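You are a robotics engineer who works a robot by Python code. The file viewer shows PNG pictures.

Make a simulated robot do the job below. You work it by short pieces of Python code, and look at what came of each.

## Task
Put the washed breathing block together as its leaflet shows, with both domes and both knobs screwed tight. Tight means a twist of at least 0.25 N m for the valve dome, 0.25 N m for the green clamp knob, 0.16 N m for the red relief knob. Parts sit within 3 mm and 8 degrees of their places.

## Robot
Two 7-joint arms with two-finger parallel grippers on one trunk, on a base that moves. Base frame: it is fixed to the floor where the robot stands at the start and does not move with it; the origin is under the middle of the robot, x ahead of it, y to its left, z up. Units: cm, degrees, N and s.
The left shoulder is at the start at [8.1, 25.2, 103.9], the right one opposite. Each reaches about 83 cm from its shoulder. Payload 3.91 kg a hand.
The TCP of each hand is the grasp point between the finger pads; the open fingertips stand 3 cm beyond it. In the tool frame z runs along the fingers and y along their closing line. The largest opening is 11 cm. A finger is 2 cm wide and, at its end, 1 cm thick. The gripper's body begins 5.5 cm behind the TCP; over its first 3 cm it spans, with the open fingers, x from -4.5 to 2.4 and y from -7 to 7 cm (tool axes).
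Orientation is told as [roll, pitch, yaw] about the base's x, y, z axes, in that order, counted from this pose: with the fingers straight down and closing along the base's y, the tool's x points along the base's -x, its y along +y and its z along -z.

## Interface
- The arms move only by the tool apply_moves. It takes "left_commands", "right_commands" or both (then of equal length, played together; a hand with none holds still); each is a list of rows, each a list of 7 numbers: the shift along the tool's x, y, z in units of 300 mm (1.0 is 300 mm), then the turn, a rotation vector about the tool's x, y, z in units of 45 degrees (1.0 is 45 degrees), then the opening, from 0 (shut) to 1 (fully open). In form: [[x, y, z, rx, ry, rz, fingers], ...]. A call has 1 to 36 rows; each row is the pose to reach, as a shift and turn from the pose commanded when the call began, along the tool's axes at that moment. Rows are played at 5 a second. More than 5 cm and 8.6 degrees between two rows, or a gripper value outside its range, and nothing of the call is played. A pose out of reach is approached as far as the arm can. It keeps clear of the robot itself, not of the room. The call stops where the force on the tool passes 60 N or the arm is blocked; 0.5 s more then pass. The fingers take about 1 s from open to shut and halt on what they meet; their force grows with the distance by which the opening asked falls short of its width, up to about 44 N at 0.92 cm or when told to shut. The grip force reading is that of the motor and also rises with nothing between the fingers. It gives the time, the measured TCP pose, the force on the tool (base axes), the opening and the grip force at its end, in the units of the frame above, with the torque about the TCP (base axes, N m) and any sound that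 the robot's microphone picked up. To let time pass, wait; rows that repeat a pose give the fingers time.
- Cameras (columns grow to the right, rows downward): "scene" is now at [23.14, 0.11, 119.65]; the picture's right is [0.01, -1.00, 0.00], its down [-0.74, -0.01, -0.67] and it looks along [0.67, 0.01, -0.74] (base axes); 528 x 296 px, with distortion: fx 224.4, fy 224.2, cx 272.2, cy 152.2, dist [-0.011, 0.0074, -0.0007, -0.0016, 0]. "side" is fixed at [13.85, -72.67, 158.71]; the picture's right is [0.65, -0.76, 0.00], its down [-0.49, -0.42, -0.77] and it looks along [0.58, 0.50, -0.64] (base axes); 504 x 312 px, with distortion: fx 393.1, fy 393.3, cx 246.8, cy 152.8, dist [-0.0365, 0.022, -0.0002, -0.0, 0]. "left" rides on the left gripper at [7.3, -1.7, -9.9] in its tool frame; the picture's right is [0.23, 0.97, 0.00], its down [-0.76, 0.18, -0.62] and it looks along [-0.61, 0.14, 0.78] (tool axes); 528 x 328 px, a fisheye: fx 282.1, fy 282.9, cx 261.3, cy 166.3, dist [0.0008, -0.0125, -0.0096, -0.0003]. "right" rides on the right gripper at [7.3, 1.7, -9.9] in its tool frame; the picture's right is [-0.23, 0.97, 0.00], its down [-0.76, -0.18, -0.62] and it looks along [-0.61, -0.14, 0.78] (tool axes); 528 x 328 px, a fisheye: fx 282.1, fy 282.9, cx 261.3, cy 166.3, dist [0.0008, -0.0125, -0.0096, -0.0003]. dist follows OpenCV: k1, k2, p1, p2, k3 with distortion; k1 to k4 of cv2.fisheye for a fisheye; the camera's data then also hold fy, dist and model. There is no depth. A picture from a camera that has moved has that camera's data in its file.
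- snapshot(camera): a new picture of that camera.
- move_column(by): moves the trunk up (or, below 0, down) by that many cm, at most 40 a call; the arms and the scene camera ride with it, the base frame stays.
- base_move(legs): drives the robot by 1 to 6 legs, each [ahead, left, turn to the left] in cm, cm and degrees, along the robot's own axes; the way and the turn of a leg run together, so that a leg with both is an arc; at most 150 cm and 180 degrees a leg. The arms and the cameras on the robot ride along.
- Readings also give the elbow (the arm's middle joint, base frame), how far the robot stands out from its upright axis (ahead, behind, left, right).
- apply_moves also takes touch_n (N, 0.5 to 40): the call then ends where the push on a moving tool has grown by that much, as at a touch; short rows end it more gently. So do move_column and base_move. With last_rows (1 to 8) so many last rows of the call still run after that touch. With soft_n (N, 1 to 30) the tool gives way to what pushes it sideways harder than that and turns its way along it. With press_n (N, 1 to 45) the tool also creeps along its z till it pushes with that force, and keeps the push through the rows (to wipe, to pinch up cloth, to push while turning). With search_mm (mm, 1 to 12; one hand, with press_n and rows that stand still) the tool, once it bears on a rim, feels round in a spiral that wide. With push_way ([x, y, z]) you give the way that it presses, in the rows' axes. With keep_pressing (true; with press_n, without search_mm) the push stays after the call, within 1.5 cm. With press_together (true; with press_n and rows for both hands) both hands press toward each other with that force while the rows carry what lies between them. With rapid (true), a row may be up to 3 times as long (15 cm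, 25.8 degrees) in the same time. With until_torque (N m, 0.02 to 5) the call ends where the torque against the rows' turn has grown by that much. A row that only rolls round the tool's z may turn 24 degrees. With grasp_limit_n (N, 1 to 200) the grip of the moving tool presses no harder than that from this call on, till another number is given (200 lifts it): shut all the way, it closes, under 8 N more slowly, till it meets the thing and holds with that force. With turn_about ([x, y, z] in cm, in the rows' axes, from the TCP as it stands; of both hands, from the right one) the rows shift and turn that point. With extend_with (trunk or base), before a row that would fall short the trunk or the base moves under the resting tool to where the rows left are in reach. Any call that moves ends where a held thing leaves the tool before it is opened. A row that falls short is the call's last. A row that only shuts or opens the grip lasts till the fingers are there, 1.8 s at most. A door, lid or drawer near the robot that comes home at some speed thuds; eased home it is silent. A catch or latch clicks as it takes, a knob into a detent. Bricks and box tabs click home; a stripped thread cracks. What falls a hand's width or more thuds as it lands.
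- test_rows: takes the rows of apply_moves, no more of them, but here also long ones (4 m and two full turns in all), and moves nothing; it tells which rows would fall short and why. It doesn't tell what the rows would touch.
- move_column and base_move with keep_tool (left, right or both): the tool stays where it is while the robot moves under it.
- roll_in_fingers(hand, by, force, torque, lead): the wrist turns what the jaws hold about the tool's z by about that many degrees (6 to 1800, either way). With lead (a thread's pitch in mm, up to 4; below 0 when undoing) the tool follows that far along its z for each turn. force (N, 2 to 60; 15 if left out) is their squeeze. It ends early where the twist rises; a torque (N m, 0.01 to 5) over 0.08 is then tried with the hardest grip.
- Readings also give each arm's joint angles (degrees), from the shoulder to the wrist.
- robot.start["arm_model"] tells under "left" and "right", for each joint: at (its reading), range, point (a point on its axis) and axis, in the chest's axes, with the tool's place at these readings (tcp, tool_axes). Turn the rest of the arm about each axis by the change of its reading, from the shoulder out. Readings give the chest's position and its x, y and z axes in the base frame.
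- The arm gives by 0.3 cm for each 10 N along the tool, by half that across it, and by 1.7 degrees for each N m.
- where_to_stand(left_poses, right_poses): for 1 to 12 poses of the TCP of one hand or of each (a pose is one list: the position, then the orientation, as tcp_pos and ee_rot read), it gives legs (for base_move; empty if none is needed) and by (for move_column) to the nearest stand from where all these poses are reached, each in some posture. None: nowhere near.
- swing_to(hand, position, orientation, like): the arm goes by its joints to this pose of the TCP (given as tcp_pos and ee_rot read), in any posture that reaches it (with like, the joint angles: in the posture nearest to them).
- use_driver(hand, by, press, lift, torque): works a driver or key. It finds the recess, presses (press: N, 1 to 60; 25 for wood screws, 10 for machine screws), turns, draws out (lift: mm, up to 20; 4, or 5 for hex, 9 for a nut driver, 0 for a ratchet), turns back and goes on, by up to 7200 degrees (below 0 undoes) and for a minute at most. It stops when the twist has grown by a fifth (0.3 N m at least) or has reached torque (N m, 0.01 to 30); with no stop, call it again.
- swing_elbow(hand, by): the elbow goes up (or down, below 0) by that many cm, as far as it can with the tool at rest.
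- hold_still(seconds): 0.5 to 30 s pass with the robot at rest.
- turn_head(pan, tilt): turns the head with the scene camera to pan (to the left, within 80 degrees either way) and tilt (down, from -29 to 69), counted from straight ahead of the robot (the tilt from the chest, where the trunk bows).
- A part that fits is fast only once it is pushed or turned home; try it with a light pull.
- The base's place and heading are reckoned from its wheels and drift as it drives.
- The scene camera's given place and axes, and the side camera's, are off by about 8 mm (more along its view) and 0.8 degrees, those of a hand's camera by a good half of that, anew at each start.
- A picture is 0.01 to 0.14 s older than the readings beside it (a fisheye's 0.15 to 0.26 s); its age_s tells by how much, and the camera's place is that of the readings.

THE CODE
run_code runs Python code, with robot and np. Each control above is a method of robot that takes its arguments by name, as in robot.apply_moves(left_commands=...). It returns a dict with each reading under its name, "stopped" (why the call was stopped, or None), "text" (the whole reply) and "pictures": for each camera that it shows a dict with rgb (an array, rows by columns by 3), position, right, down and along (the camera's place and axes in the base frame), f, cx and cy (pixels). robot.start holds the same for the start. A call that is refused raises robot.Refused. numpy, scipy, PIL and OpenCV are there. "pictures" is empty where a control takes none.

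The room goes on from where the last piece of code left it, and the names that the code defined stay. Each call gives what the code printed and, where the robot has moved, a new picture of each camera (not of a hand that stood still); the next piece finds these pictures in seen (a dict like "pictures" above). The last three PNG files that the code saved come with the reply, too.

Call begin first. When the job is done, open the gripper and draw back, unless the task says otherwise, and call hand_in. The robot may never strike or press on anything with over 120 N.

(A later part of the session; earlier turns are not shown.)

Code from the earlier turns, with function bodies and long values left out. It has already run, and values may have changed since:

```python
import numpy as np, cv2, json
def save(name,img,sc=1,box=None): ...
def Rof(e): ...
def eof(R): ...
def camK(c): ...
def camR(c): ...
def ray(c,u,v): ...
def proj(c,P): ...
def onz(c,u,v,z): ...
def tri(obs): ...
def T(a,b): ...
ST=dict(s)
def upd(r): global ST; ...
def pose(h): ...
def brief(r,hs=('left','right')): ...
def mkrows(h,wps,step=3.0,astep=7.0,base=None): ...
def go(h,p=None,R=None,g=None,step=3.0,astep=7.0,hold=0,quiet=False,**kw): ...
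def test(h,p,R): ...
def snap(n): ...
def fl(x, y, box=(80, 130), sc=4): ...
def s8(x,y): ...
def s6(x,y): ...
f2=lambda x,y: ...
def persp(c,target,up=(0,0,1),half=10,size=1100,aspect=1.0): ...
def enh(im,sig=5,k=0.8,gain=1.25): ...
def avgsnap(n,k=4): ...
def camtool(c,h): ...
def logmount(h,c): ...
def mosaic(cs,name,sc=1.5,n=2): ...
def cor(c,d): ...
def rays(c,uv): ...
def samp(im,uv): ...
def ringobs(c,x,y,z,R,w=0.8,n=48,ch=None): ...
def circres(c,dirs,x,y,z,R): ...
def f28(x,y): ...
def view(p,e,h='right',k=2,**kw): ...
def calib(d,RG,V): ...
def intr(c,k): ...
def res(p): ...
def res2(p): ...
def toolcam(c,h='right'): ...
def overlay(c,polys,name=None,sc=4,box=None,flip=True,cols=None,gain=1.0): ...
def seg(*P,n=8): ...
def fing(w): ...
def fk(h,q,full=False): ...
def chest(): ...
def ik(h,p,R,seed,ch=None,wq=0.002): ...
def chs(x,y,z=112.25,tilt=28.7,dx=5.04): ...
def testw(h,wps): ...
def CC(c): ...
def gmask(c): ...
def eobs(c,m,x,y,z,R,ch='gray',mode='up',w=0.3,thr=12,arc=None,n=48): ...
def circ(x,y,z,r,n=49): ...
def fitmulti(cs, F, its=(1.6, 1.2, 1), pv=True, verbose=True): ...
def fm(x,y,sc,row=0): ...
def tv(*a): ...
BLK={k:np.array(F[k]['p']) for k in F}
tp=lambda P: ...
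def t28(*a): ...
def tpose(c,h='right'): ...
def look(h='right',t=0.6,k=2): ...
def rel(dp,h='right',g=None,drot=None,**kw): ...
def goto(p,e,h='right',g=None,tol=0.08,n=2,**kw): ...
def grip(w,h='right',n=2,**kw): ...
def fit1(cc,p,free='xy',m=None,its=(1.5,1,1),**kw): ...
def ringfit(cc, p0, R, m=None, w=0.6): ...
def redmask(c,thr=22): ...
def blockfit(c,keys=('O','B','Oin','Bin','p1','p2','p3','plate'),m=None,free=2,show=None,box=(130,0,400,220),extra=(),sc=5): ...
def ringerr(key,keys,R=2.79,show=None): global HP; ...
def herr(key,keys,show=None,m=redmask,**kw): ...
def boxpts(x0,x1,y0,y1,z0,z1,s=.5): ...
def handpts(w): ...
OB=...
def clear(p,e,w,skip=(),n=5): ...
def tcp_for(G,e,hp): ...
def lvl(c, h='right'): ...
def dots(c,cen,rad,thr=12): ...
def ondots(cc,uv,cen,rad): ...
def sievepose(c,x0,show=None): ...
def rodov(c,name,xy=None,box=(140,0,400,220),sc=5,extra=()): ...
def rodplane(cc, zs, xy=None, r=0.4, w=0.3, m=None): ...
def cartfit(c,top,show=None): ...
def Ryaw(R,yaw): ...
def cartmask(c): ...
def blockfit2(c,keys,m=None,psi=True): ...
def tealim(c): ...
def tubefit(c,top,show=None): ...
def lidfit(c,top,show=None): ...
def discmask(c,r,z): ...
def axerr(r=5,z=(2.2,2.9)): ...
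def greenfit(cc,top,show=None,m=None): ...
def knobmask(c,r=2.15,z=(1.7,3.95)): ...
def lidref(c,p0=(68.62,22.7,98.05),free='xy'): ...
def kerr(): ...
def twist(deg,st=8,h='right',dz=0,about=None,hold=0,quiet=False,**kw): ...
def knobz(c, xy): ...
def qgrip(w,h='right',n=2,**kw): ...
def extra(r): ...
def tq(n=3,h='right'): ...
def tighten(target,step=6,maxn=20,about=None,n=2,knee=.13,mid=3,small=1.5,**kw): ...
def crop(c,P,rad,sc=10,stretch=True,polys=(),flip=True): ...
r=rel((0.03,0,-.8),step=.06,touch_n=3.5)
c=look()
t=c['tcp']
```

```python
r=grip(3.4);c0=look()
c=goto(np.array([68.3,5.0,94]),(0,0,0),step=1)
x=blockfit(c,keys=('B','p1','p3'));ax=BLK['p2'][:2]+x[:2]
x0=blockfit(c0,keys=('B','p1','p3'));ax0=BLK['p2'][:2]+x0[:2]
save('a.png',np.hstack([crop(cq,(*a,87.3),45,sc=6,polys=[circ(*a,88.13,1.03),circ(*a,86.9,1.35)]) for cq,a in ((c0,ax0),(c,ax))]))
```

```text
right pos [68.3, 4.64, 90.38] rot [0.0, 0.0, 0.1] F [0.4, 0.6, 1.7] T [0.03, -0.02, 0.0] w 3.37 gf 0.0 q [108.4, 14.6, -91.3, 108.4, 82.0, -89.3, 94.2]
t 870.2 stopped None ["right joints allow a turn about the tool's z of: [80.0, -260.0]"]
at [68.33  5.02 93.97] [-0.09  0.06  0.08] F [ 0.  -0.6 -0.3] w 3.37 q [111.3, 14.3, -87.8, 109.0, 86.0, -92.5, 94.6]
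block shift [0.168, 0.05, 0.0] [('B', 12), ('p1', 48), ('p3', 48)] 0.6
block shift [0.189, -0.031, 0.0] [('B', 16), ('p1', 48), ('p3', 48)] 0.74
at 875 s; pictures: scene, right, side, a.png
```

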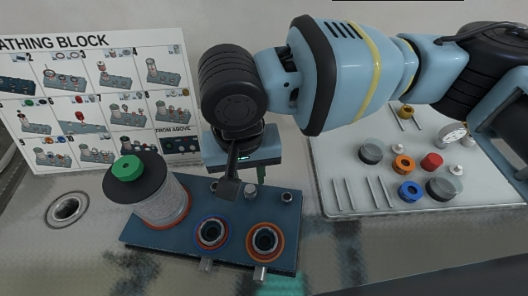

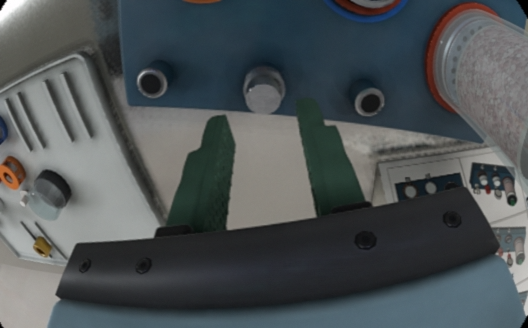

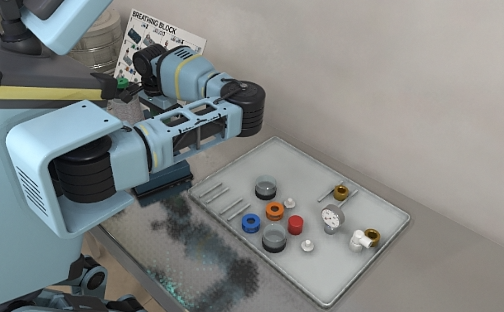

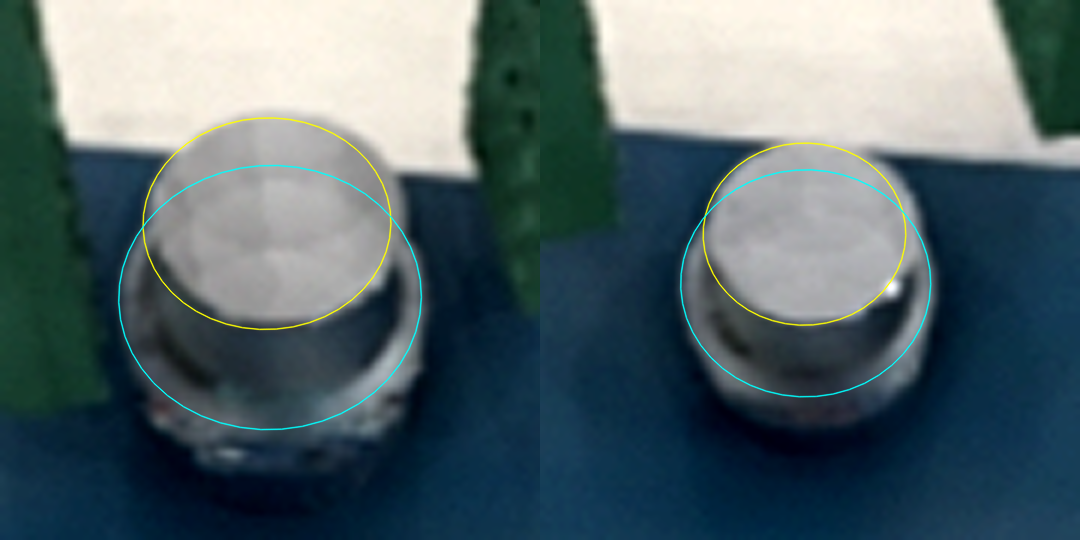

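```python
OB['p2']=(68.35,5.0,1.35,88.15)
OB['red']=(71.18,-40.42,1.8,83.9)
for yaw in range(0,181,15): print(yaw,clear(np.array([71.18,-40.42,84.6]),(0,0,yaw),5.2,skip=('red',),n=3))
go('right',np.array([70,-15,98.]),(0,0,60),g=5.2/11,quiet=True)
ca=goto(np.array([71.18,-40.42,92.5]),(0,0,120))
qa=fit1(CC(ca),[71.18,-40.42,83.8,1.8],'xy',m=gmask(ca),ch='red',mode='down',w=.4,arc=(100,180));print(qa)
save('a.png',np.hstack([crop(ca,(71.18,-40.42,83),45,sc=6,stretch=False),crop(ca,(71.18,-40.42,83),45,sc=6,stretch=False,polys=[circ(*qa[0]),circ(*qa[0][:2],80.5,1.8)])]))
```

```text
0 [(0.98, 'f+', 'orange'), (1.06, 'f-', 'disc2'), (1.87, 'palm', 'gauge')]
15 [(0.91, 'f+', 'orange'), (1.64, 'f-', 'disc2'), (1.78, 'carr', 'gauge')]
30 [(0.98, 'f+', 'dome2'), (1.35, 'f+', 'orange'), (1.76, 'carr', 'gauge')]
45 [(-0.02, 'f+', 'dome2'), (1.8, 'palm', 'gauge'), (1.83, 'carr', 'gauge')]
60 [(-0.2, 'f+', 'dome2'), (1.73, 'carr', 'gauge'), (1.8, 'palm', 'gauge')]
75 [(-0.2, 'f+', 'dome2'), (1.81, 'palm', 'gauge'), (2.21, 'carr', 'gauge')]
90 [(-0.2, 'f+', 'dome2'), (2.58, 'palm', 'gauge'), (3.13, 'carr', 'gauge')]
105 [(-0.2, 'f+', 'dome2'), (2.41, 'f+', 'disc2'), (3.06, 'f-', 'disc1')]
120 [(0.52, 'f+', 'dome2'), (1.55, 'f+', 'disc2'), (2.38, 'f-', 'orange')]
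135 [(1.03, 'f+', 'disc2'), (1.53, 'f-', 'orange'), (1.59, 'f+', 'dome2')]
150 [(0.98, 'f-', 'orange'), (1.06, 'f+', 'disc2'), (2.39, 'f+', 'dome2')]
165 [(0.92, 'f-', 'orange'), (1.04, 'f+', 'disc2'), (2.8, 'palm', 'gauge')]
180 [(0.98, 'f-', 'orange'), (1.06, 'f+', 'disc2'), (1.87, 'palm', 'gauge')]
at [ 71.13 -40.37  92.59] [ -0.16   0.17 120.14] F [-0.6  0.1  0. ] w 5.2 q [106.6, 81.3, -84.9, 111.0, 87.1, -86.4, -90.2]
(array([ 71.24, -40.36,  83.8 ,   1.8 ]), 22, 0.23)
at 882 s; pictures: scene, right, side, a.png
```

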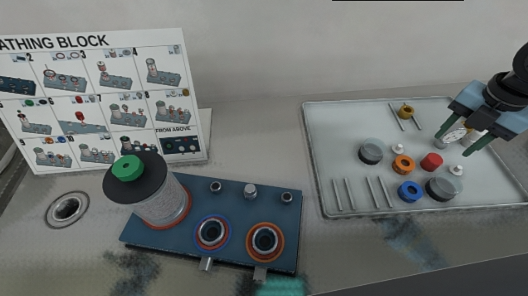

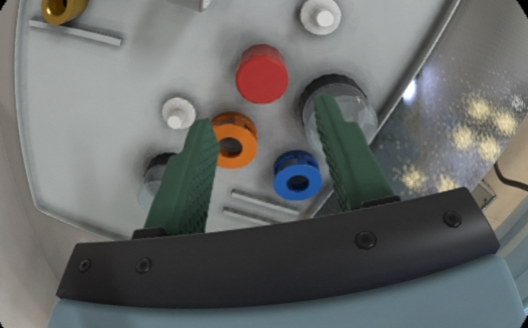

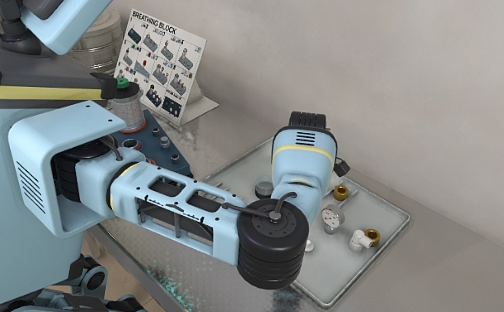

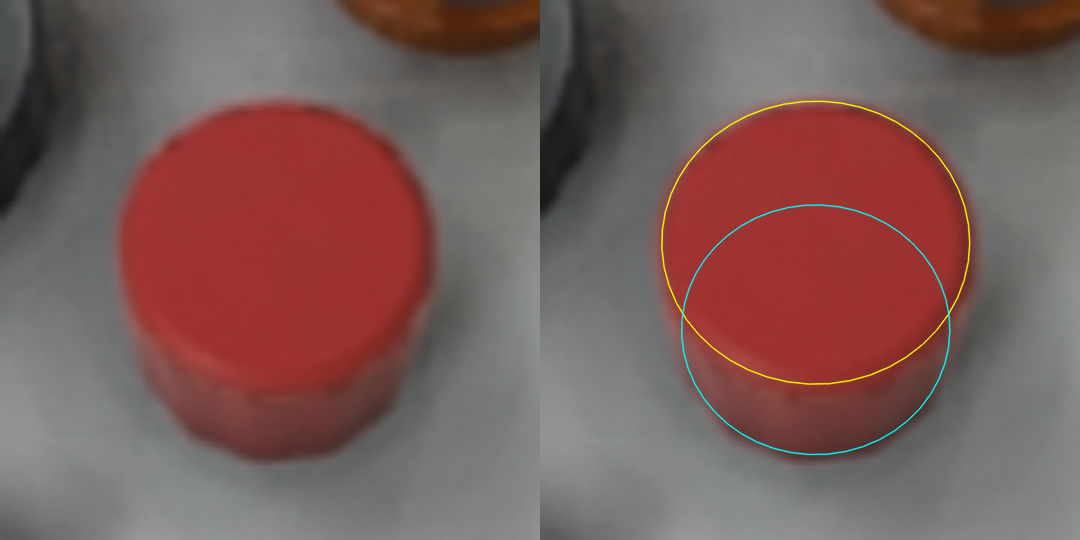

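```python
P0=np.array([71.22,-40.38])
c=goto(np.array([*P0,88]),(0,0,138),g=4.9/11,step=1.5,touch_n=4)
q=fit1(CC(c),[*P0,83.8,1.83],'xy',m=gmask(c),ch='red',mode='down',w=.4,arc=(85,180));print(q)
P0=.5*(P0+q[0][:2])
c=goto(np.array([*P0,84.7]),(0,0,138),step=.7,touch_n=3)
q=fit1(CC(c),[*P0,83.8,1.83],'xy',m=gmask(c),ch='red',mode='down',w=.4,arc=(85,180));print(q)
save('a.png',np.hstack([crop(c,(*P0,83),66,sc=4,stretch=False),crop(c,(*P0,83),66,sc=4,stretch=False,polys=[circ(*q[0]),circ(*q[0][:2],80.5,1.83)])]))
```

```text
at [ 71.12 -40.39  88.1 ] [  0.01   0.19 138.17] F [-0.2  0.1  0.5] w 4.88 q [101.5, 80.0, -86.8, 109.5, 83.8, -80.4, -108.1]
(array([ 71.16, -40.45,  83.8 ,   1.83]), 25, 0.2)
at [ 71.13 -40.35  84.61] [  0.11   0.06 137.8 ] F [-0.1  0.3  0.6] w 4.88 q [97.7, 78.6, -88.2, 107.7, 81.3, -75.7, -107.4]
(array([ 71.13, -40.43,  83.8 ,   1.83]), 22, 0.28)
at 890 s; pictures: scene, right, side, a.png
```

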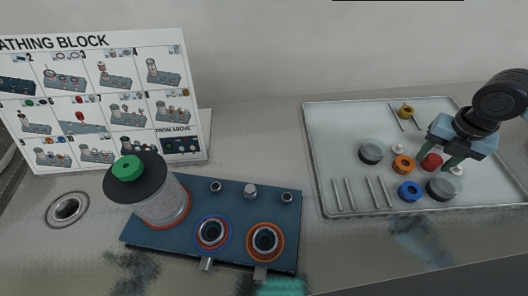

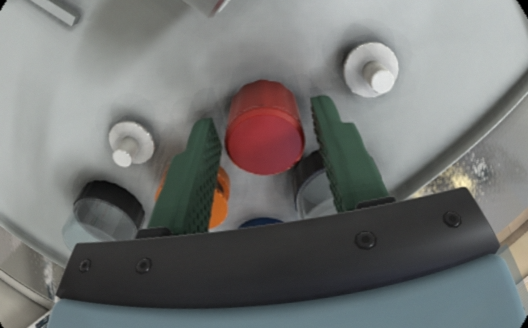

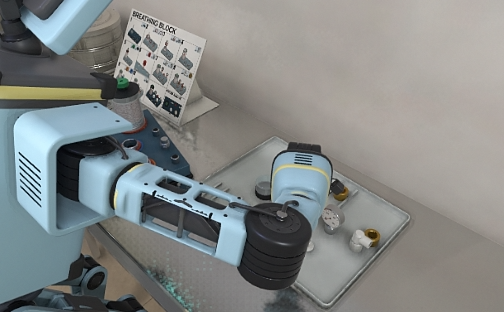

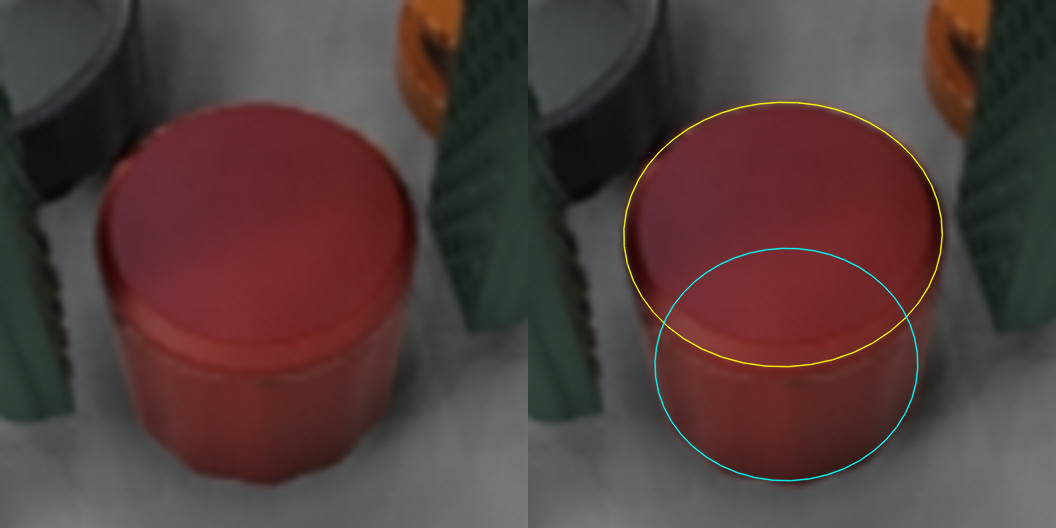

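```python
grip(0,grasp_limit_n=15);c0=look();zg=c0['tcp'][2];print(c0['tcp'],c0['w'])
c=goto(np.array([*P0,93.5]),(0,0,138),step=1.5)
OB.pop('red')
def redfit(c,zt):
    t=c['tcp'];cc=CC(c)
    top=fit1(cc,[*t[:2],zt,1.83],'xy',m=gmask(c),ch='red',mode='down',w=.35,arc=(85,180))
    bot=fit1(cc,[*t[:2],zt-3.3,1.8],'xy',m=gmask(c),ch='red',mode='down',w=.35,arc=(0,55))
    print('top',(top[0][:3]-t)@c['R'],top[1:],'bot',(bot[0][:3]-t)@c['R'],bot[1:]);return top[0],bot[0]
redfit(c0,83.8);redfit(c,c['tcp'][2]-(zg-83.8))
go('right',np.array([70,-15,98.]),(0,0,175),quiet=True)
print(testw('right',[((68.35,5.0,96),(0,0,210)),((68.35,5.0,90),(0,0,250))]))
print(clear(np.array([68.35,5,90]),(0,0,250),3.6,skip=('p2',)))
```

```text
right pos [71.29, -40.4, 84.73] rot [0.2, -0.4, 137.8] F [0.0, 0.0, -0.3] T [0.0, -0.02, -0.01] w 3.68 gf 12.4 q [97.6, 78.5, -88.1, 107.2, 81.9, -76.1, -107.9]
t 891.1 stopped None ["right joints allow a turn about the tool's z of: [280.0, -60.0]"]
[ 71.2  -40.42  84.64] 3.68
at [ 71.1  -40.42  93.6 ] [  0.09  -0.25 138.07] F [-0.1  0.  -0.1] w 3.68 q [104.1, 81.0, -80.3, 110.7, 87.7, -88.8, -108.4]
top [0.01 0.05 0.84] (16, 0.23) bot [0.12 0.03 4.14] (15, 0.33)
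top [0.01 0.02 0.84] (15, 0.23) bot [0.13 0.02 4.14] (15, 0.38)
every row is in reach
[(4.41, 'cam', 'can'), (4.86, 'f-', 'O'), (5.41, 'f-', 'B'), (5.45, 'f-', 'p1'), (5.68, 'f+', 'p1')]
at 897 s; pictures: scene, right, side
```

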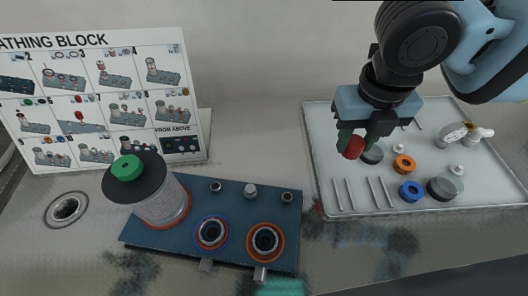

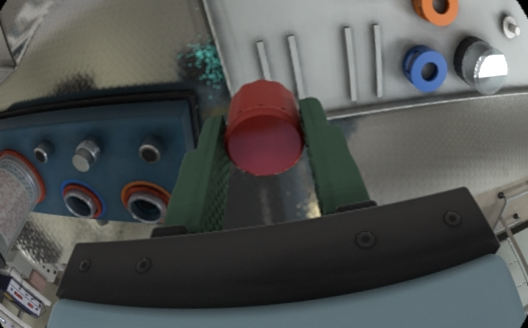

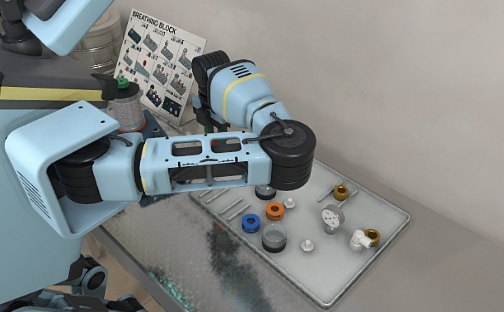

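```python
c=goto(np.array([68.33,4.98,96.5]),(0,0,195))
m=discmask(c,2.1,(0.7,4.3)) if True else None
x=blockfit(c,keys=('O','B','Oin','Bin','p1','p3'),m=m,show='a.png',box=(130,20,400,230),sc=4,extra=[circ(68.33,4.98,88.13,1.03),circ(68.33,4.98,86.9,1.35)])
x3=blockfit(c,keys=('O','B','Oin','Bin','p1','p3'),m=m,free=3)
x2=blockfit2(c,('O','B','Oin','Bin','p1','p3'),m=m)
```

```text
at [68.28  5.01 96.61] [   0.1     0.24 -164.8 ] F [-0.2  0.3  0. ] w 3.68 q [113.1, 14.0, -86.1, 109.0, 88.4, -94.0, -100.3]
block shift [0.15, -0.096, 0.0] [('O', 10), ('B', 25), ('Oin', 19), ('Bin', 42), ('p1', 48), ('p3', 48)] 0.61
block shift [0.184, -0.105, 0.075] [('O', 11), ('B', 28), ('Oin', 20), ('Bin', 41), ('p1', 48), ('p3', 48)] 0.68
block [0.175, -0.105, -0.111] [('O', 11), ('B', 25), ('Oin', 19), ('Bin', 42), ('p1', 48), ('p3', 48)] 0.6
at 902 s; pictures: scene, right, side, a.png
```

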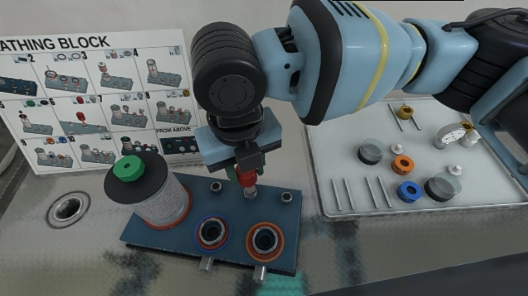

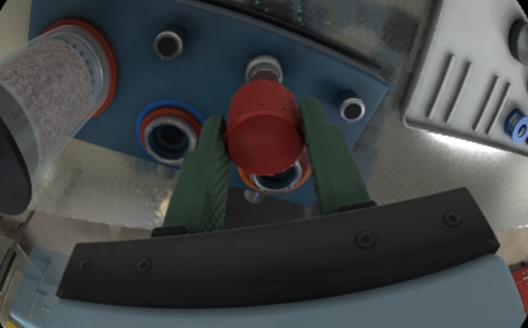

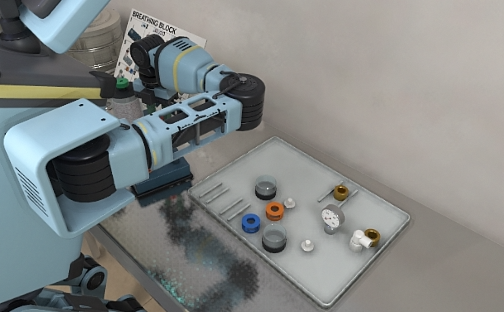

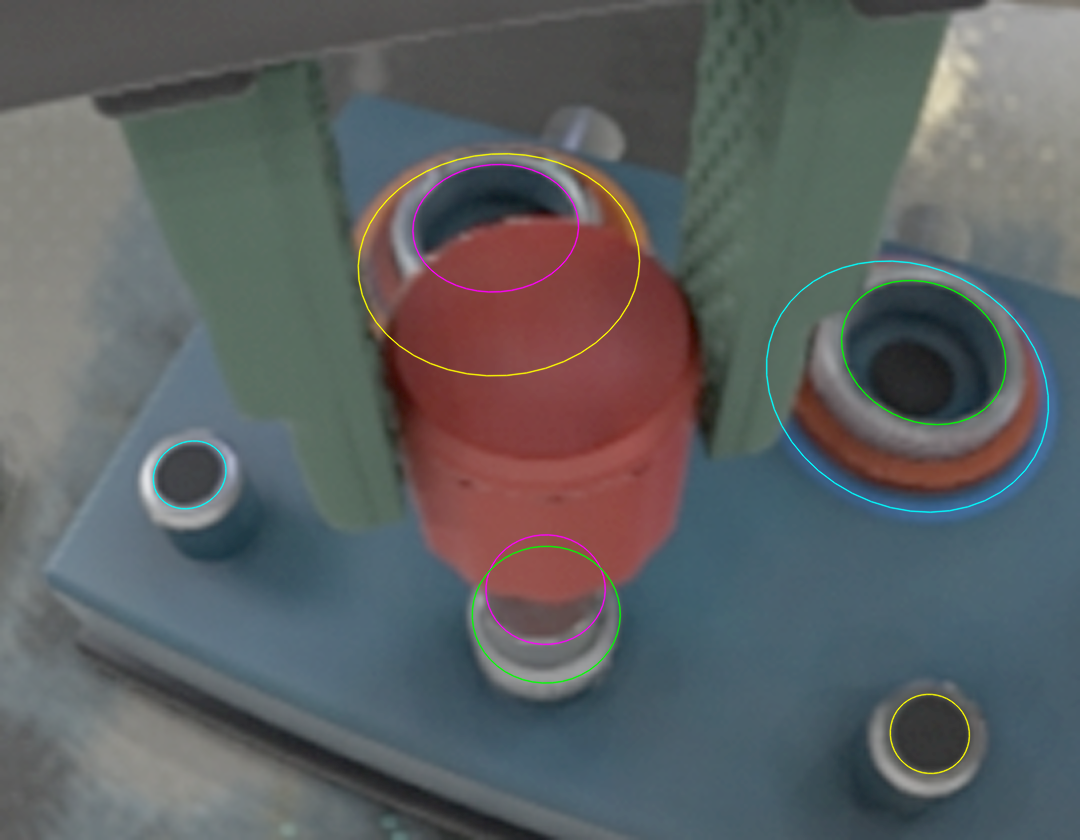

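```python
KEYS=('O','B','Oin','Bin','p1','p3')
def align(key,off,m,keys,tol=.05,n=3,gain=.7,c=None):
    # off: part centre in tool xy
    for i in range(n+1):
        if c is None or i: c=look()
        x=blockfit(c,keys=keys,m=m(c) if callable(m) else m)
        err=BLK[key][:2]+x[:2]-(c['tcp']+c['R']@np.array(off,float))[:2];print('  err',np.round(err,3).tolist(),'tcp',c['tcp'])
        if np.linalg.norm(err)<tol or i==n: break
        rel((*(gain*err),0),quiet=True)
    return c,err
mk=lambda c:discmask(c,2.1,(0.7,4.3))
c=goto(np.array([68.34,4.96,92.7]),(0,0,195),step=1,touch_n=3)
c,err=align('p2',(0.03,0.02,4.1),mk,KEYS,c=c,tol=.07)
r=rel((0,0,-2.6),step=.08,touch_n=3)
c,err=align('p2',(0.03,0.02,4.1),mk,KEYS,n=0);print(c['F']);redfit(c,c['tcp'][2]-.84)
```

```text
at [68.44  5.13 92.77] [  -0.03   -0.32 -165.22] F [-1.1  0.6 -0.2] w 3.68 q [111.2, 14.1, -89.6, 108.3, 85.5, -90.8, -100.5]
block shift [0.139, -0.045, 0.0] [('O', 9), ('B', 23), ('Oin', 35), ('Bin', 35), ('p1', 48), ('p3', 48)] 0.79
  err [-0.113, -0.122] tcp [68.44  5.13 92.77]
block shift [0.277, -0.147, 0.0] [('O', 9), ('B', 23), ('Oin', 36), ('Bin', 36), ('p1', 48), ('p3', 48)] 0.86
  err [0.043, -0.036] tcp [68.41  4.94 92.7 ]
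right pos [68.3, 4.96, 90.68] rot [0.2, 0.1, -165.1] F [-0.6, -2.4, 0.9] T [-0.03, 0.02, -0.01] w 3.68 gf 12.2 q [109.3, 14.1, -91.3, 108.4, 82.8, -89.5, -100.2]
t 913.4 stopped stopped in row 27 (right hand): the force on the tool changed by as much as was asked; the commanded pose now lies on the row's line, as far along as the tool got ["right joints allow a turn about the tool's z of: [280.0, -70.0]", "stopped in row 27 (right hand): the force on the tool changed by as much as was asked; the commanded pose now lies on the row's line, as far along as the tool got"]
block shift [0.086, -0.137, 0.0] [('O', 7), ('B', 21), ('Oin', 15), ('Bin', 37), ('p1', 48), ('p3', 48)] 0.76
  err [0.026, 0.033] tcp [68.21  4.89 90.64]
[-1.3 -2.9 -0.3]
top [0.04 0.01 0.84] (16, 0.27) bot [0.14 0.02 4.14] (14, 0.37)
at 914 s; pictures: scene, right, side
```

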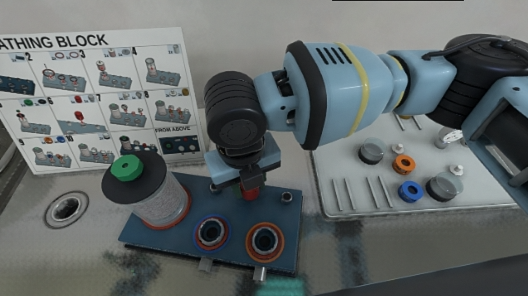

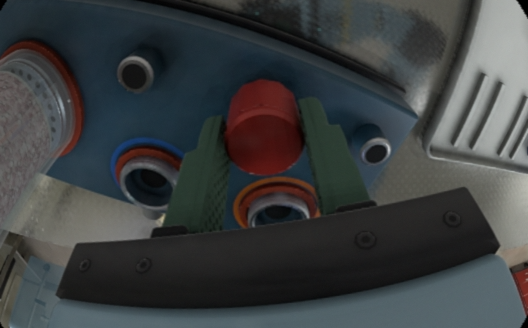

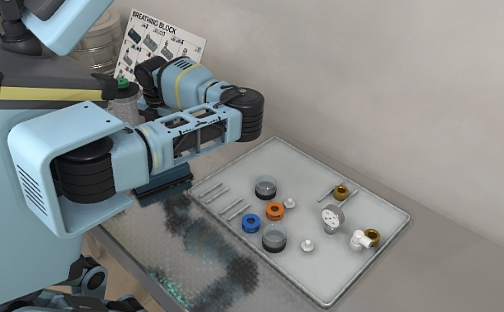

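```python
r=rel((-0.02,-0.06,0),quiet=True);print(tq(2),ST['right_tcp_pos'])
r=rel((0,0,-1.0),step=.06,touch_n=4)
c,err=align('p2',(0.03,0.02,4.1),mk,KEYS,n=0);print(c['F'],c['T']);redfit(c,c['tcp'][2]-.84)
```

```text
(array([-0.04,  0.01, -0.01]), array([ 2.65, -0.7 , -2.2 ])) [68.29, 4.96, 90.68]
right pos [68.29, 4.95, 90.68] rot [0.2, 0.1, -165.3] F [0.4, -0.1, 1.1] T [-0.04, -0.04, 0.01] w 3.7 gf 12.3 q [109.3, 14.2, -91.3, 108.6, 82.6, -89.5, -100.1]
t 917.2 stopped stopped in row 5 (right hand): the force on the tool changed by as much as was asked; the commanded pose now lies on the row's line, as far along as the tool got ["right joints allow a turn about the tool's z of: [280.0, -70.0]", "stopped in row 5 (right hand): the force on the tool changed by as much as was asked; the commanded pose now lies on the row's line, as far along as the tool got"]
block shift [0.09, -0.144, 0.0] [('O', 8), ('B', 21), ('Oin', 15), ('Bin', 37), ('p1', 48), ('p3', 48)] 0.81
  err [0.033, 0.029] tcp [68.2   4.88 90.64]
[0.1 0.5 1. ] [-0.01 -0.01 -0.02]
top [0.05 0.01 0.84] (16, 0.26) bot [0.14 0.02 4.14] (14, 0.35)
at 918 s; pictures: scene, side
```

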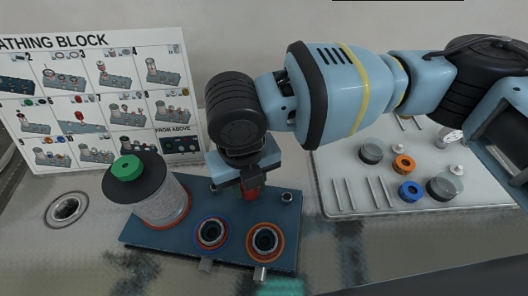

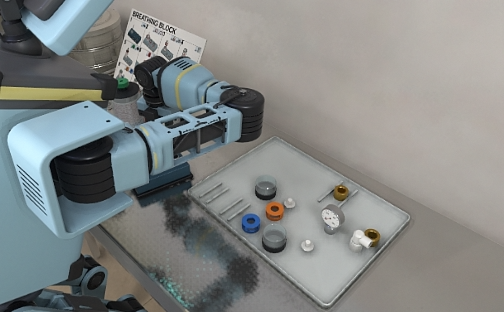

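```python
for i in range(3):
    r=twist(84,st=4,press_n=3,until_torque=.1,quiet=True);T,Fm=tq(2)
    print(ST['right_tcp_pos'],ST['right_ee_rot'],'T',T,'F',Fm,ST['right_gripper_width'],extra(r))
    if r['stopped']: break
c=look();redfit(c,c['tcp'][2]-.84)
```

```text
[68.33, 5.01, 90.63] [0.2, 0.1, 111.1] T [-0.01  0.04  0.  ] F [ 0.25 -0.35  3.35] 3.7 []
[68.45, 5.0, 90.62] [-0.1, -0.3, 27.1] T [-0.01  0.01  0.07] F [ 1.65 -1.1   2.55] 3.7 []
[68.43, 4.96, 90.57] [0.2, -0.2, -56.9] T [-0.02  0.03 -0.01] F [2.6 0.1 3.2] 3.67 []
top [ 0.01 -0.02  0.84] (16, 0.16) bot [0.13 0.03 4.14] (15, 0.37)
at 935 s; pictures: scene, right, side
```

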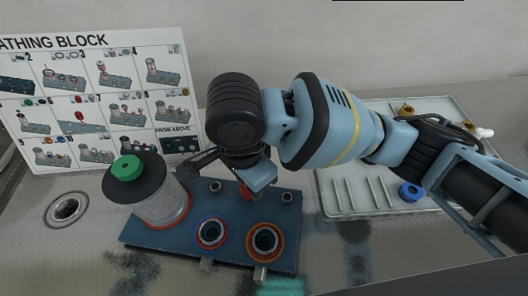

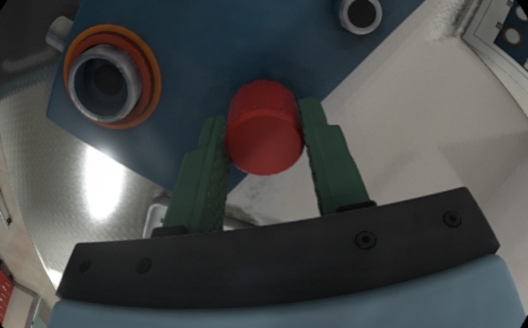

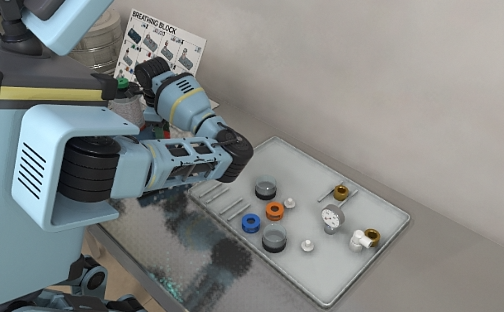

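```python
print(ST['right_joint angles'],ST['right_elbow'],ST['chest position'],ST['chest axes'],ST['robot x, y, heading'])
print(robot.start['arm_model']['right'])
```

```text
[88.0, 10.7, -69.8, 108.5, 66.5, -111.1, 145.4] [64.92, -23.99, 99.5] [33.2, 4.59, 115.21] [[0.898, 0.0025, -0.44], [-0.0028, 1.0, 0.0], [0.44, 0.0012, 0.898]] [28.98, 4.55, 0.3]
{'at': [34.32, 133.56, 38.57, 114.95, 145.68, -97.32, 44.49], 'range': [[-66.0, 170.0], [-23.0, 147.0], [-147.0, 147.0], [2.0, 144.0], [-164.0, 164.0], [-115.0, 115.0], [-172.0, 172.0]], 'point': [[2.0, -18.2, 0.0], [2.0, -25.2, 0.0], [-1.88, -32.44, 5.68], [-9.76, -48.03, 21.38], [-5.22, -42.62, 28.85], [5.61, -28.1, 39.25], [8.66, -28.1, 34.68]], 'axis': [[0.0, -1.0, 0.0], [-0.8259, 0.0, -0.5638], [-0.3885, -0.7247, 0.5691], [-0.8344, 0.5388, 0.1165], [0.5185, 0.6952, 0.4979], [0.5835, -0.7132, 0.3884], [0.554, -0.0001, -0.8325]], 'slides': [False, False, False, False, False, False, False], 'tcp': [16.13, -28.1, 23.44], 'tool_axes': [[-0.8325, -0.0002, -0.554], [-0.0001, 1.0, -0.0002], [0.554, -0.0001, -0.8325]]}
at 935 s; pictures: none, as the robot has not moved
```

```python
qgrip(4.9);r=twist(-120,st=15,quiet=True);print(ST['right_joint angles'],ST['right_elbow'])
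r=upd(robot.swing_elbow(hand='right',by=14));print(ST['right_joint angles'],ST['right_elbow'],ST['right_tcp_pos'],extra(r))
r=twist(-150,st=15,quiet=True);print(ST['right_joint angles'],ST['right_elbow'],ST['right_ee_rot'])
def redstate(c,zt=89.7):
    x=blockfit(c,keys=KEYS,m=discmask(c,2.1,(0.5,4.6)));ax=BLK['p2'][:2]+x[:2];cc=CC(c)
    q=fit1(cc,[*ax,zt,1.83],'xy',m=gmask(c),ch='red',mode='down',w=.35,arc=(85,180))[0];o=np.array(cc['position']);d=q[:3]-o
    t=np.dot(ax-o[:2],d[:2])/np.dot(d[:2],d[:2]);P=o+d*t;print('axis',ax,'knob',P,'tcp',c['tcp']);return ax,P
c=look();ax,P=redstate(c)
```

```text
[104.3, 14.2, -86.9, 108.7, 79.1, -93.8, 31.1] [67.13, -25.7, 107.8]
[130.2, 9.6, -113.1, 108.8, 97.2, -66.3, 32.1] [67.79, -23.5, 121.09] [68.21, 5.03, 90.38] []
[126.5, 11.0, -109.2, 108.4, 94.7, -70.8, -118.0] [67.84, -23.73, 119.37] [0.1, -0.2, -147.0]
block shift [0.061, -0.095, 0.0] [('O', 7), ('B', 29), ('Oin', 19), ('Bin', 47), ('p1', 48)] 0.94
axis [68.26  4.94] knob [68.27  4.91 89.73] tcp [68.17  4.98 90.47]
at 943 s; pictures: scene, right, side
```

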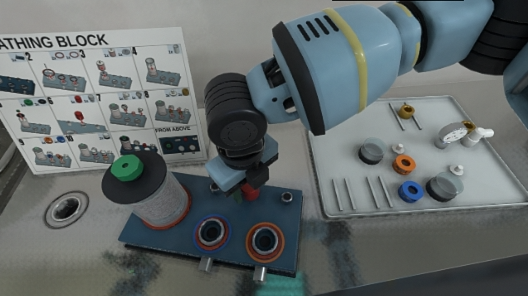

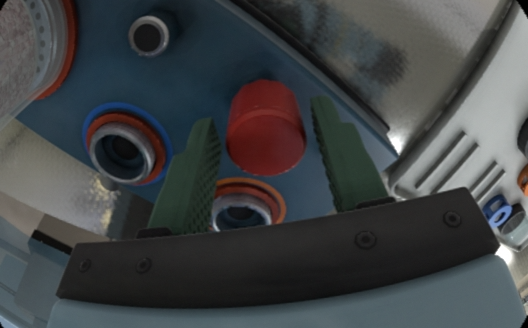

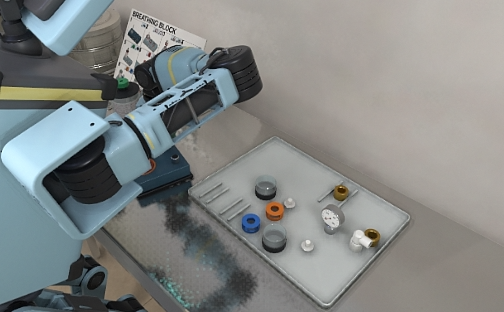

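```python
def recentre(ax,z=None,yaw=None):
    p,R=pose('right');e=(0,0,eof(R)[2] if yaw is None else yaw)
    go('right',np.array([*ax,p[2] if z is None else z]),e,quiet=True)
def stroke(total=210,part=70,st=3.5,lim=15,ut=.09,press=3,stopT=.11):
    qgrip(0,grasp_limit_n=lim);done=0;print(' grip w',ST['right_gripper_width'],tq(1))
    while done<total-1:
        y0=ST['right_ee_rot'][2];r=twist(min(part,total-done),st=st,press_n=press,until_torque=ut,quiet=True);T,Fm=tq(2)
        done+=(y0-ST['right_ee_rot'][2]+10)%360-10
        print('  ',round(done),ST['right_tcp_pos'],ST['right_ee_rot'],'T',T,'F',Fm,ST['right_gripper_width'],extra(r))
        if r['stopped'] or T[2]>stopT or extra(r): return done,True
    return done,False
for k in range(2):
    recentre(ax,P[2]+.85)
    done,stp=stroke()
    if stp: break
    qgrip(4.9);twist(-210,st=18,quiet=True);c=look();ax,P=redstate(c,P[2]);print(ST['right_elbow'])
```

```text
grip w 3.68 (array([-0.05, -0.01,  0.01]), array([-0.6,  0.1, -0.3]))
   70 [68.32, 5.07, 90.56] [-0.1, 0.2, 143.1] T [-0.07  0.03  0.01] F [0.8 2.2 2.3] 3.68 []
   140 [68.44, 5.11, 90.5] [0.1, 0.1, 73.3] T [-0.02  0.01  0.04] F [0.85 2.1  2.25] 3.68 []
   210 [68.39, 5.01, 90.39] [0.2, -0.4, 3.0] T [-0.03 -0.1   0.01] F [2.15 2.15 2.4 ] 3.67 []
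block shift [0.073, -0.015, 0.0] [('O', 9), ('B', 28), ('Oin', 15), ('Bin', 47), ('p1', 48)] 0.94
axis [68.27  5.02] knob [68.28  5.   89.57] tcp [68.2   4.97 90.25]
[67.99, -25.29, 116.76]
 grip w 3.64 (array([-0.02,  0.01,  0.  ]), array([-2.4,  0.8,  0.1]))
   70 [68.36, 4.94, 90.39] [0.1, -0.2, 143.0] T [0.03 0.02 0.02] F [-2.55  0.5   2.35] 3.66 []
   140 [68.34, 4.98, 90.35] [0.1, 0.0, 73.2] T [-0.04  0.    0.01] F [-3.05 -0.3   2.2 ] 3.66 []
   210 [68.33, 4.99, 90.31] [-0.1, 0.1, 3.2] T [0.   0.03 0.04] F [-3.2   0.7   2.15] 3.66 []
block shift [0.177, -0.117, 0.0] [('O', 10), ('B', 29), ('Oin', 15), ('Bin', 48), ('p1', 48)] 0.83
axis [68.37  4.92] knob [68.37  4.92 89.42] tcp [68.42  4.86 90.25]
[68.1, -25.76, 114.27]
at 989 s; pictures: scene, side
```

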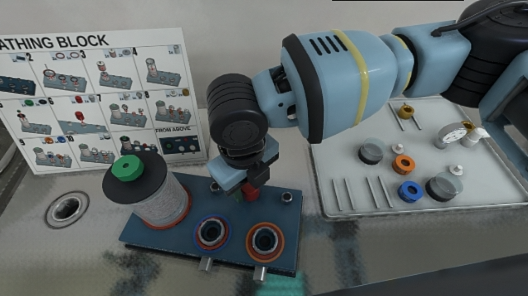

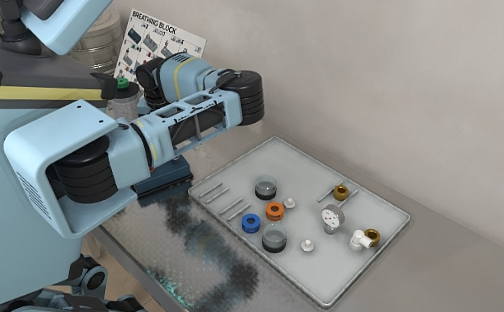

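```python
for k in range(2):
    recentre(ax,P[2]+.85)
    done,stp=stroke()
    if stp: break
    qgrip(4.9);twist(-210,st=18,quiet=True);c=look();ax,P=redstate(c,P[2]);print(ST['right_elbow'])
```

```text
grip w 3.65 (array([-0.03, -0.05,  0.  ]), array([-0.3,  0.3,  0.2]))
   70 [68.33, 5.04, 90.25] [0.0, 0.1, 143.1] T [-0.04  0.02  0.04] F [-2.45  3.45  2.5 ] 3.65 []
   140 [68.28, 5.09, 90.16] [0.0, -0.2, 72.9] T [0.   0.04 0.01] F [0.6  2.65 2.8 ] 3.65 []
   210 [68.33, 4.91, 90.14] [0.2, -0.5, 3.2] T [-0.02 -0.06  0.01] F [2.1  3.2  3.15] 3.65 []
block shift [0.076, -0.077, 0.0] [('O', 9), ('B', 28), ('Oin', 14), ('Bin', 48), ('p1', 47)] 0.73
axis [68.27  4.96] knob [68.29  4.92 89.35] tcp [68.31  4.94 90.05]
[67.99, -25.78, 112.61]
 grip w 3.66 (array([-0.02,  0.01,  0.02]), array([ 0.5, -0.1,  0. ]))
   70 [68.35, 5.02, 90.21] [0.0, 0.1, 143.2] T [-0.03 -0.01  0.03] F [0.4 0.6 3.3] 3.66 []
   140 [68.32, 5.01, 90.23] [0.1, 0.0, 73.0] T [0.01 0.03 0.04] F [-0.2  -0.25  2.2 ] 3.66 []
   210 [68.3, 5.03, 90.2] [0.1, 0.0, 3.2] T [0.04 0.01 0.05] F [ 0.2 -0.8  3.6] 3.66 []
block shift [0.142, -0.015, 0.0] [('O', 8), ('B', 28), ('Oin', 14), ('Bin', 48), ('p1', 47)] 0.63
axis [68.34  5.02] knob [68.35  4.99 89.23] tcp [68.32  4.95 90.15]
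[67.76, -25.69, 111.02]
at 1035 s; pictures: scene, side
```

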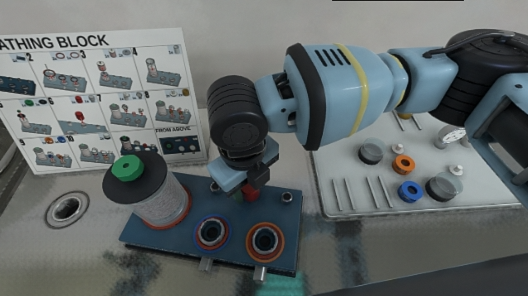

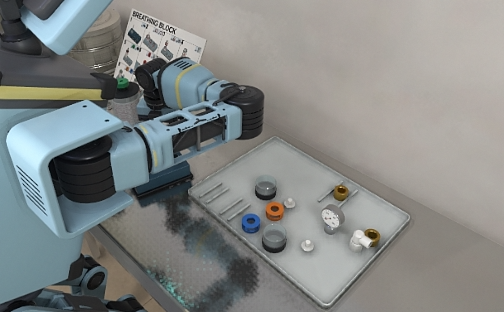

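```python
r=upd(robot.swing_elbow(hand='right',by=6));c=look();ax,P=redstate(c,P[2])
recentre(ax,P[2]+.85)
done,stp=stroke(part=30,st=2,ut=.1,stopT=.10)
```

```text
block shift [0.138, -0.011, 0.0] [('O', 10), ('B', 28), ('Oin', 13), ('Bin', 48), ('p1', 48)] 0.69
axis [68.33  5.02] knob [68.35  4.97 89.26] tcp [68.35  4.96 90.11]
 grip w 3.63 (array([-0.01, -0.02, -0.02]), array([ 2.1, -0.3,  0.1]))
   30 [68.3, 5.0, 89.98] [-0.2, 0.0, -176.7] T [-0.01  0.03  0.04] F [ 2.6  -1.2   3.75] 3.63 []
   60 [68.29, 4.98, 89.96] [-0.2, 0.2, 153.4] T [ 0.06 -0.02  0.04] F [ 2.5 -3.8  2.8] 3.63 []
   90 [68.27, 4.98, 89.94] [-0.2, 0.3, 123.3] T [-0.01  0.01  0.01] F [ 2.5  -3.55  4.05] 3.63 []
   120 [68.43, 4.91, 90.01] [-0.2, 0.2, 93.4] T [ 0.   -0.03  0.04] F [ 0.1  -3.65  3.05] 3.63 []
   150 [68.41, 4.92, 90.0] [-0.2, 0.1, 63.3] T [0.01 0.03 0.04] F [ 0.25 -3.65  1.75] 3.63 []
   180 [68.4, 4.94, 89.97] [-0.2, 0.1, 33.4] T [-0.07 -0.01  0.03] F [ 0.55 -4.05  2.6 ] 3.63 []
   210 [68.39, 5.06, 89.94] [-0.2, -0.3, 3.2] T [-0.18  0.03  0.04] F [ 0.05 -3.2   3.05] 3.63 []
at 1070 s; pictures: scene, right, side
```

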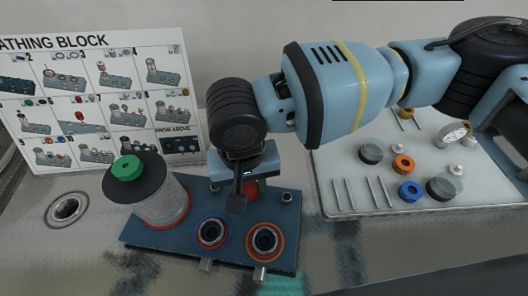

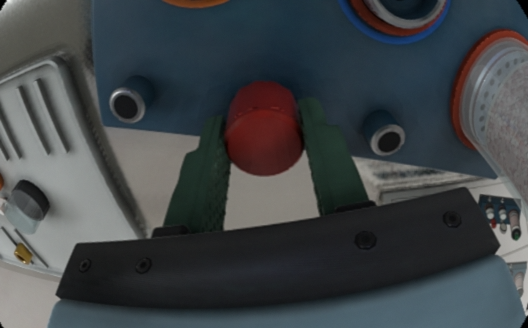

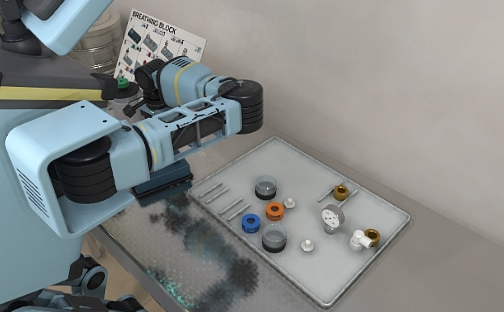

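```python
for k in range(2):
    qgrip(4.9);twist(-210,st=18,quiet=True);c=look();ax,P=redstate(c,P[2]);print(ST['right_elbow'])
    recentre(.5*(ax+np.array([68.33,4.98])),P[2]+.85)
    done,stp=stroke(part=42,st=2,ut=.09,stopT=.10)
    if stp: break
```

```text
block shift [0.138, -0.074, 0.0] [('O', 11), ('B', 27), ('Oin', 10), ('Bin', 48), ('p1', 48)] 0.75
axis [68.33  4.96] knob [68.34  4.94 89.07] tcp [68.37  4.97 89.8 ]
[68.16, -25.08, 114.48]
 grip w 3.64 (array([0.01, 0.04, 0.02]), array([-0.2, -0.5,  0.2]))
   42 [68.33, 5.03, 89.89] [0.1, 0.2, 171.4] T [-0.06  0.01  0.04] F [ 0.3 -3.3  2.8] 3.64 []
   84 [68.41, 4.96, 89.8] [0.0, 0.5, 129.4] T [-0.03  0.01  0.03] F [ 0.4 -3.   1.1] 3.64 []
   126 [68.41, 4.97, 89.77] [0.0, 0.2, 87.5] T [-0.01  0.01  0.09] F [-0.9 -2.3  3.3] 3.64 []
   132 [68.41, 4.97, 89.77] [0.0, 0.1, 81.3] T [ 0.01  0.03 -0.08] F [-0.15 -0.05  0.15] 3.64 ['stopped in row 4 (right hand): the torque grew by the amount asked; the commanded pose is now the measured one']
at 1097 s; pictures: scene, right, side
```

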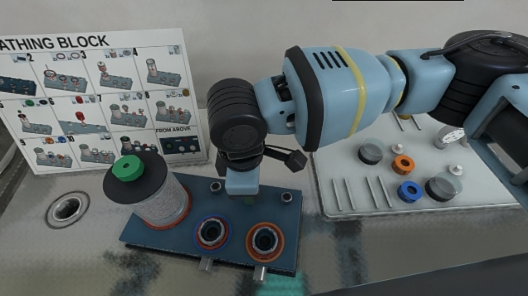

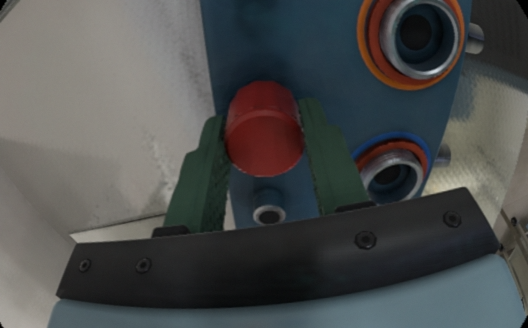

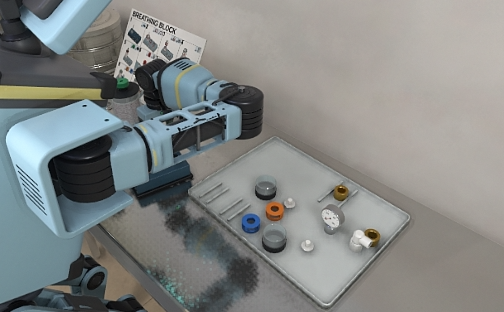

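```python
qgrip(0,grasp_limit_n=25);print(tq(2),ST['right_gripper_width'])
tighten(.22,step=1.5,maxn=20,knee=.13,mid=1.5,small=1.2)
```

```text
(array([0.01, 0.01, 0.01]), array([-0.15,  0.2 ,  0.  ])) 3.6
0 yaw 80.4 z 89.77 T [-0.01  0.03  0.2 ] F [-0.45  0.1   0.5 ] w 3.6 []
1 yaw 79.2 z 89.77 T [0.02 0.01 0.19] F [ 0.    0.23 -0.27] w 3.6 []
2 yaw 77.9 z 89.76 T [ 0.   -0.01  0.17] F [0.25 0.4  0.12] w 3.6 []
3 yaw 76.6 z 89.77 T [ 0.01 -0.03  0.18] F [ 2.68 -0.22  0.3 ] w 3.6 []
4 yaw 75.6 z 89.77 T [ 0.   -0.03  0.19] F [-1.23 -0.02 -3.5 ] w 3.6 []
5 yaw 74.4 z 89.77 T [ 0.   -0.03  0.2 ] F [-0.8  0.4 -3.4] w 3.6 []
6 yaw 73.2 z 89.77 T [0.01 0.   0.25] F [ 2.15 -0.25 -3.2 ] w 3.6 []
at 1116 s; pictures: scene, right, side
```

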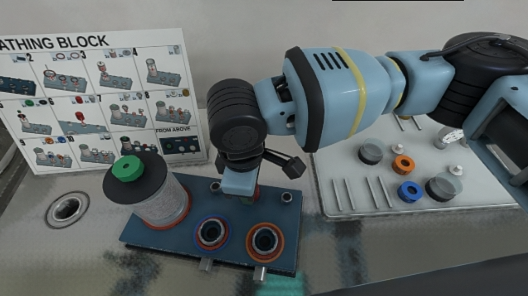

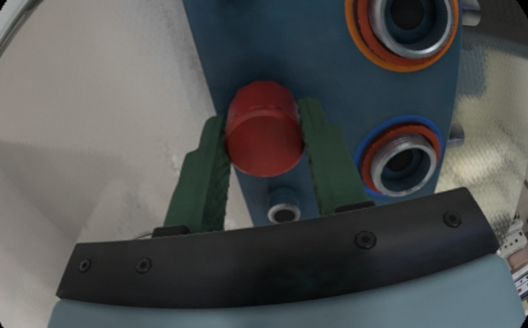

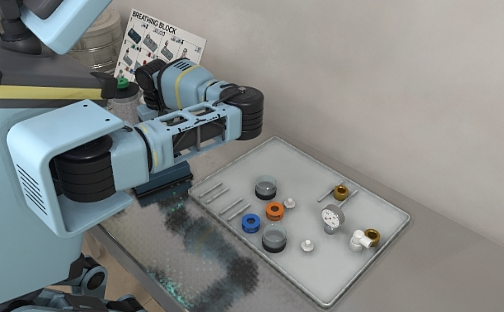

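```python
print(tq(4))
for i in range(3):
    r=twist(.8,st=1,quiet=True);T,Fm=tq(4);print(ST['right_ee_rot'],T,Fm,ST['right_gripper_width'],extra(r))
    if T[2]>.27: break
```

```text
(array([-0.01, -0.04,  0.17]), array([ 2.67, -0.38, -2.62]))
[-0.3, 0.1, 72.4] [-0.02 -0.01  0.26] [ 2.48 -0.7  -0.32] 3.6 []
[-0.3, 0.2, 71.8] [-0.01  0.02  0.27] [ 2.32 -3.2  -0.15] 3.6 []
[-0.1, 0.2, 70.9] [-0.02  0.02  0.28] [-0.07  0.    0.22] 3.6 []
at 1126 s; pictures: scene, side
```

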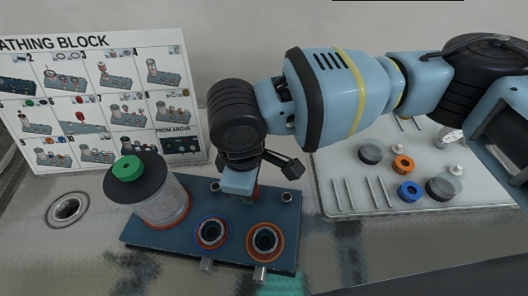

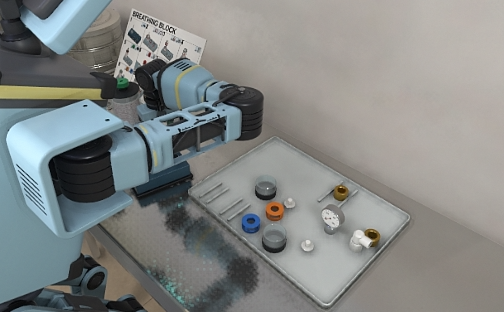

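```python
r=qgrip(5.0);print(extra(r));c=look();ax,P=redstate(c,89.0)
OB['p2']=(68.33,4.98,1.9,89.1)
rel((0,0,7),quiet=True)
go('right',np.array([72,-22,99.]),(0,0,40),g=7/11,quiet=True)
GV=[]
for p,e in (((76.5,-47.5,94.5),(0,0,0)),((77,-47.0,94.5),(0,0,-80)),((78,-50,94.5),(0,0,90))):
    GV.append(goto(np.array(p),e))
save('a.png',np.hstack([crop(c,(76.9,-47.5,85),60,sc=4,stretch=False) for c in GV]))
save('b.png',np.hstack([crop(c,(76.4,-55.5,83),48,sc=5,stretch=False) for c in GV]))
```

```text
[]
block shift [0.113, -0.099, 0.0] [('O', 15), ('B', 22), ('Oin', 27), ('Bin', 39), ('p1', 14)] 0.51
axis [68.31  4.94] knob [68.28  4.95 88.93] tcp [68.22  4.97 89.75]
at [ 76.44 -47.55  94.54] [-0.03  0.24  0.19] F [-0.2 -0.3  0.1] w 7.02 q [112.3, 76.1, -87.2, 90.2, 89.1, -89.4, 14.0]
at [ 77.02 -47.05  94.38] [  0.01  -0.07 -79.95] F [ 0.  -1.1  0.1] w 7.02 q [107.9, 74.8, -83.2, 89.5, 87.9, -89.4, 94.7]
at [ 78.02 -49.98  94.53] [ 0.06  0.06 90.11] F [-0.2  0.1  0. ] w 7.02 q [113.6, 73.8, -88.5, 82.4, 89.5, -89.1, -81.3]
at 1148 s; pictures: scene, right, side, a.png, b.png
```

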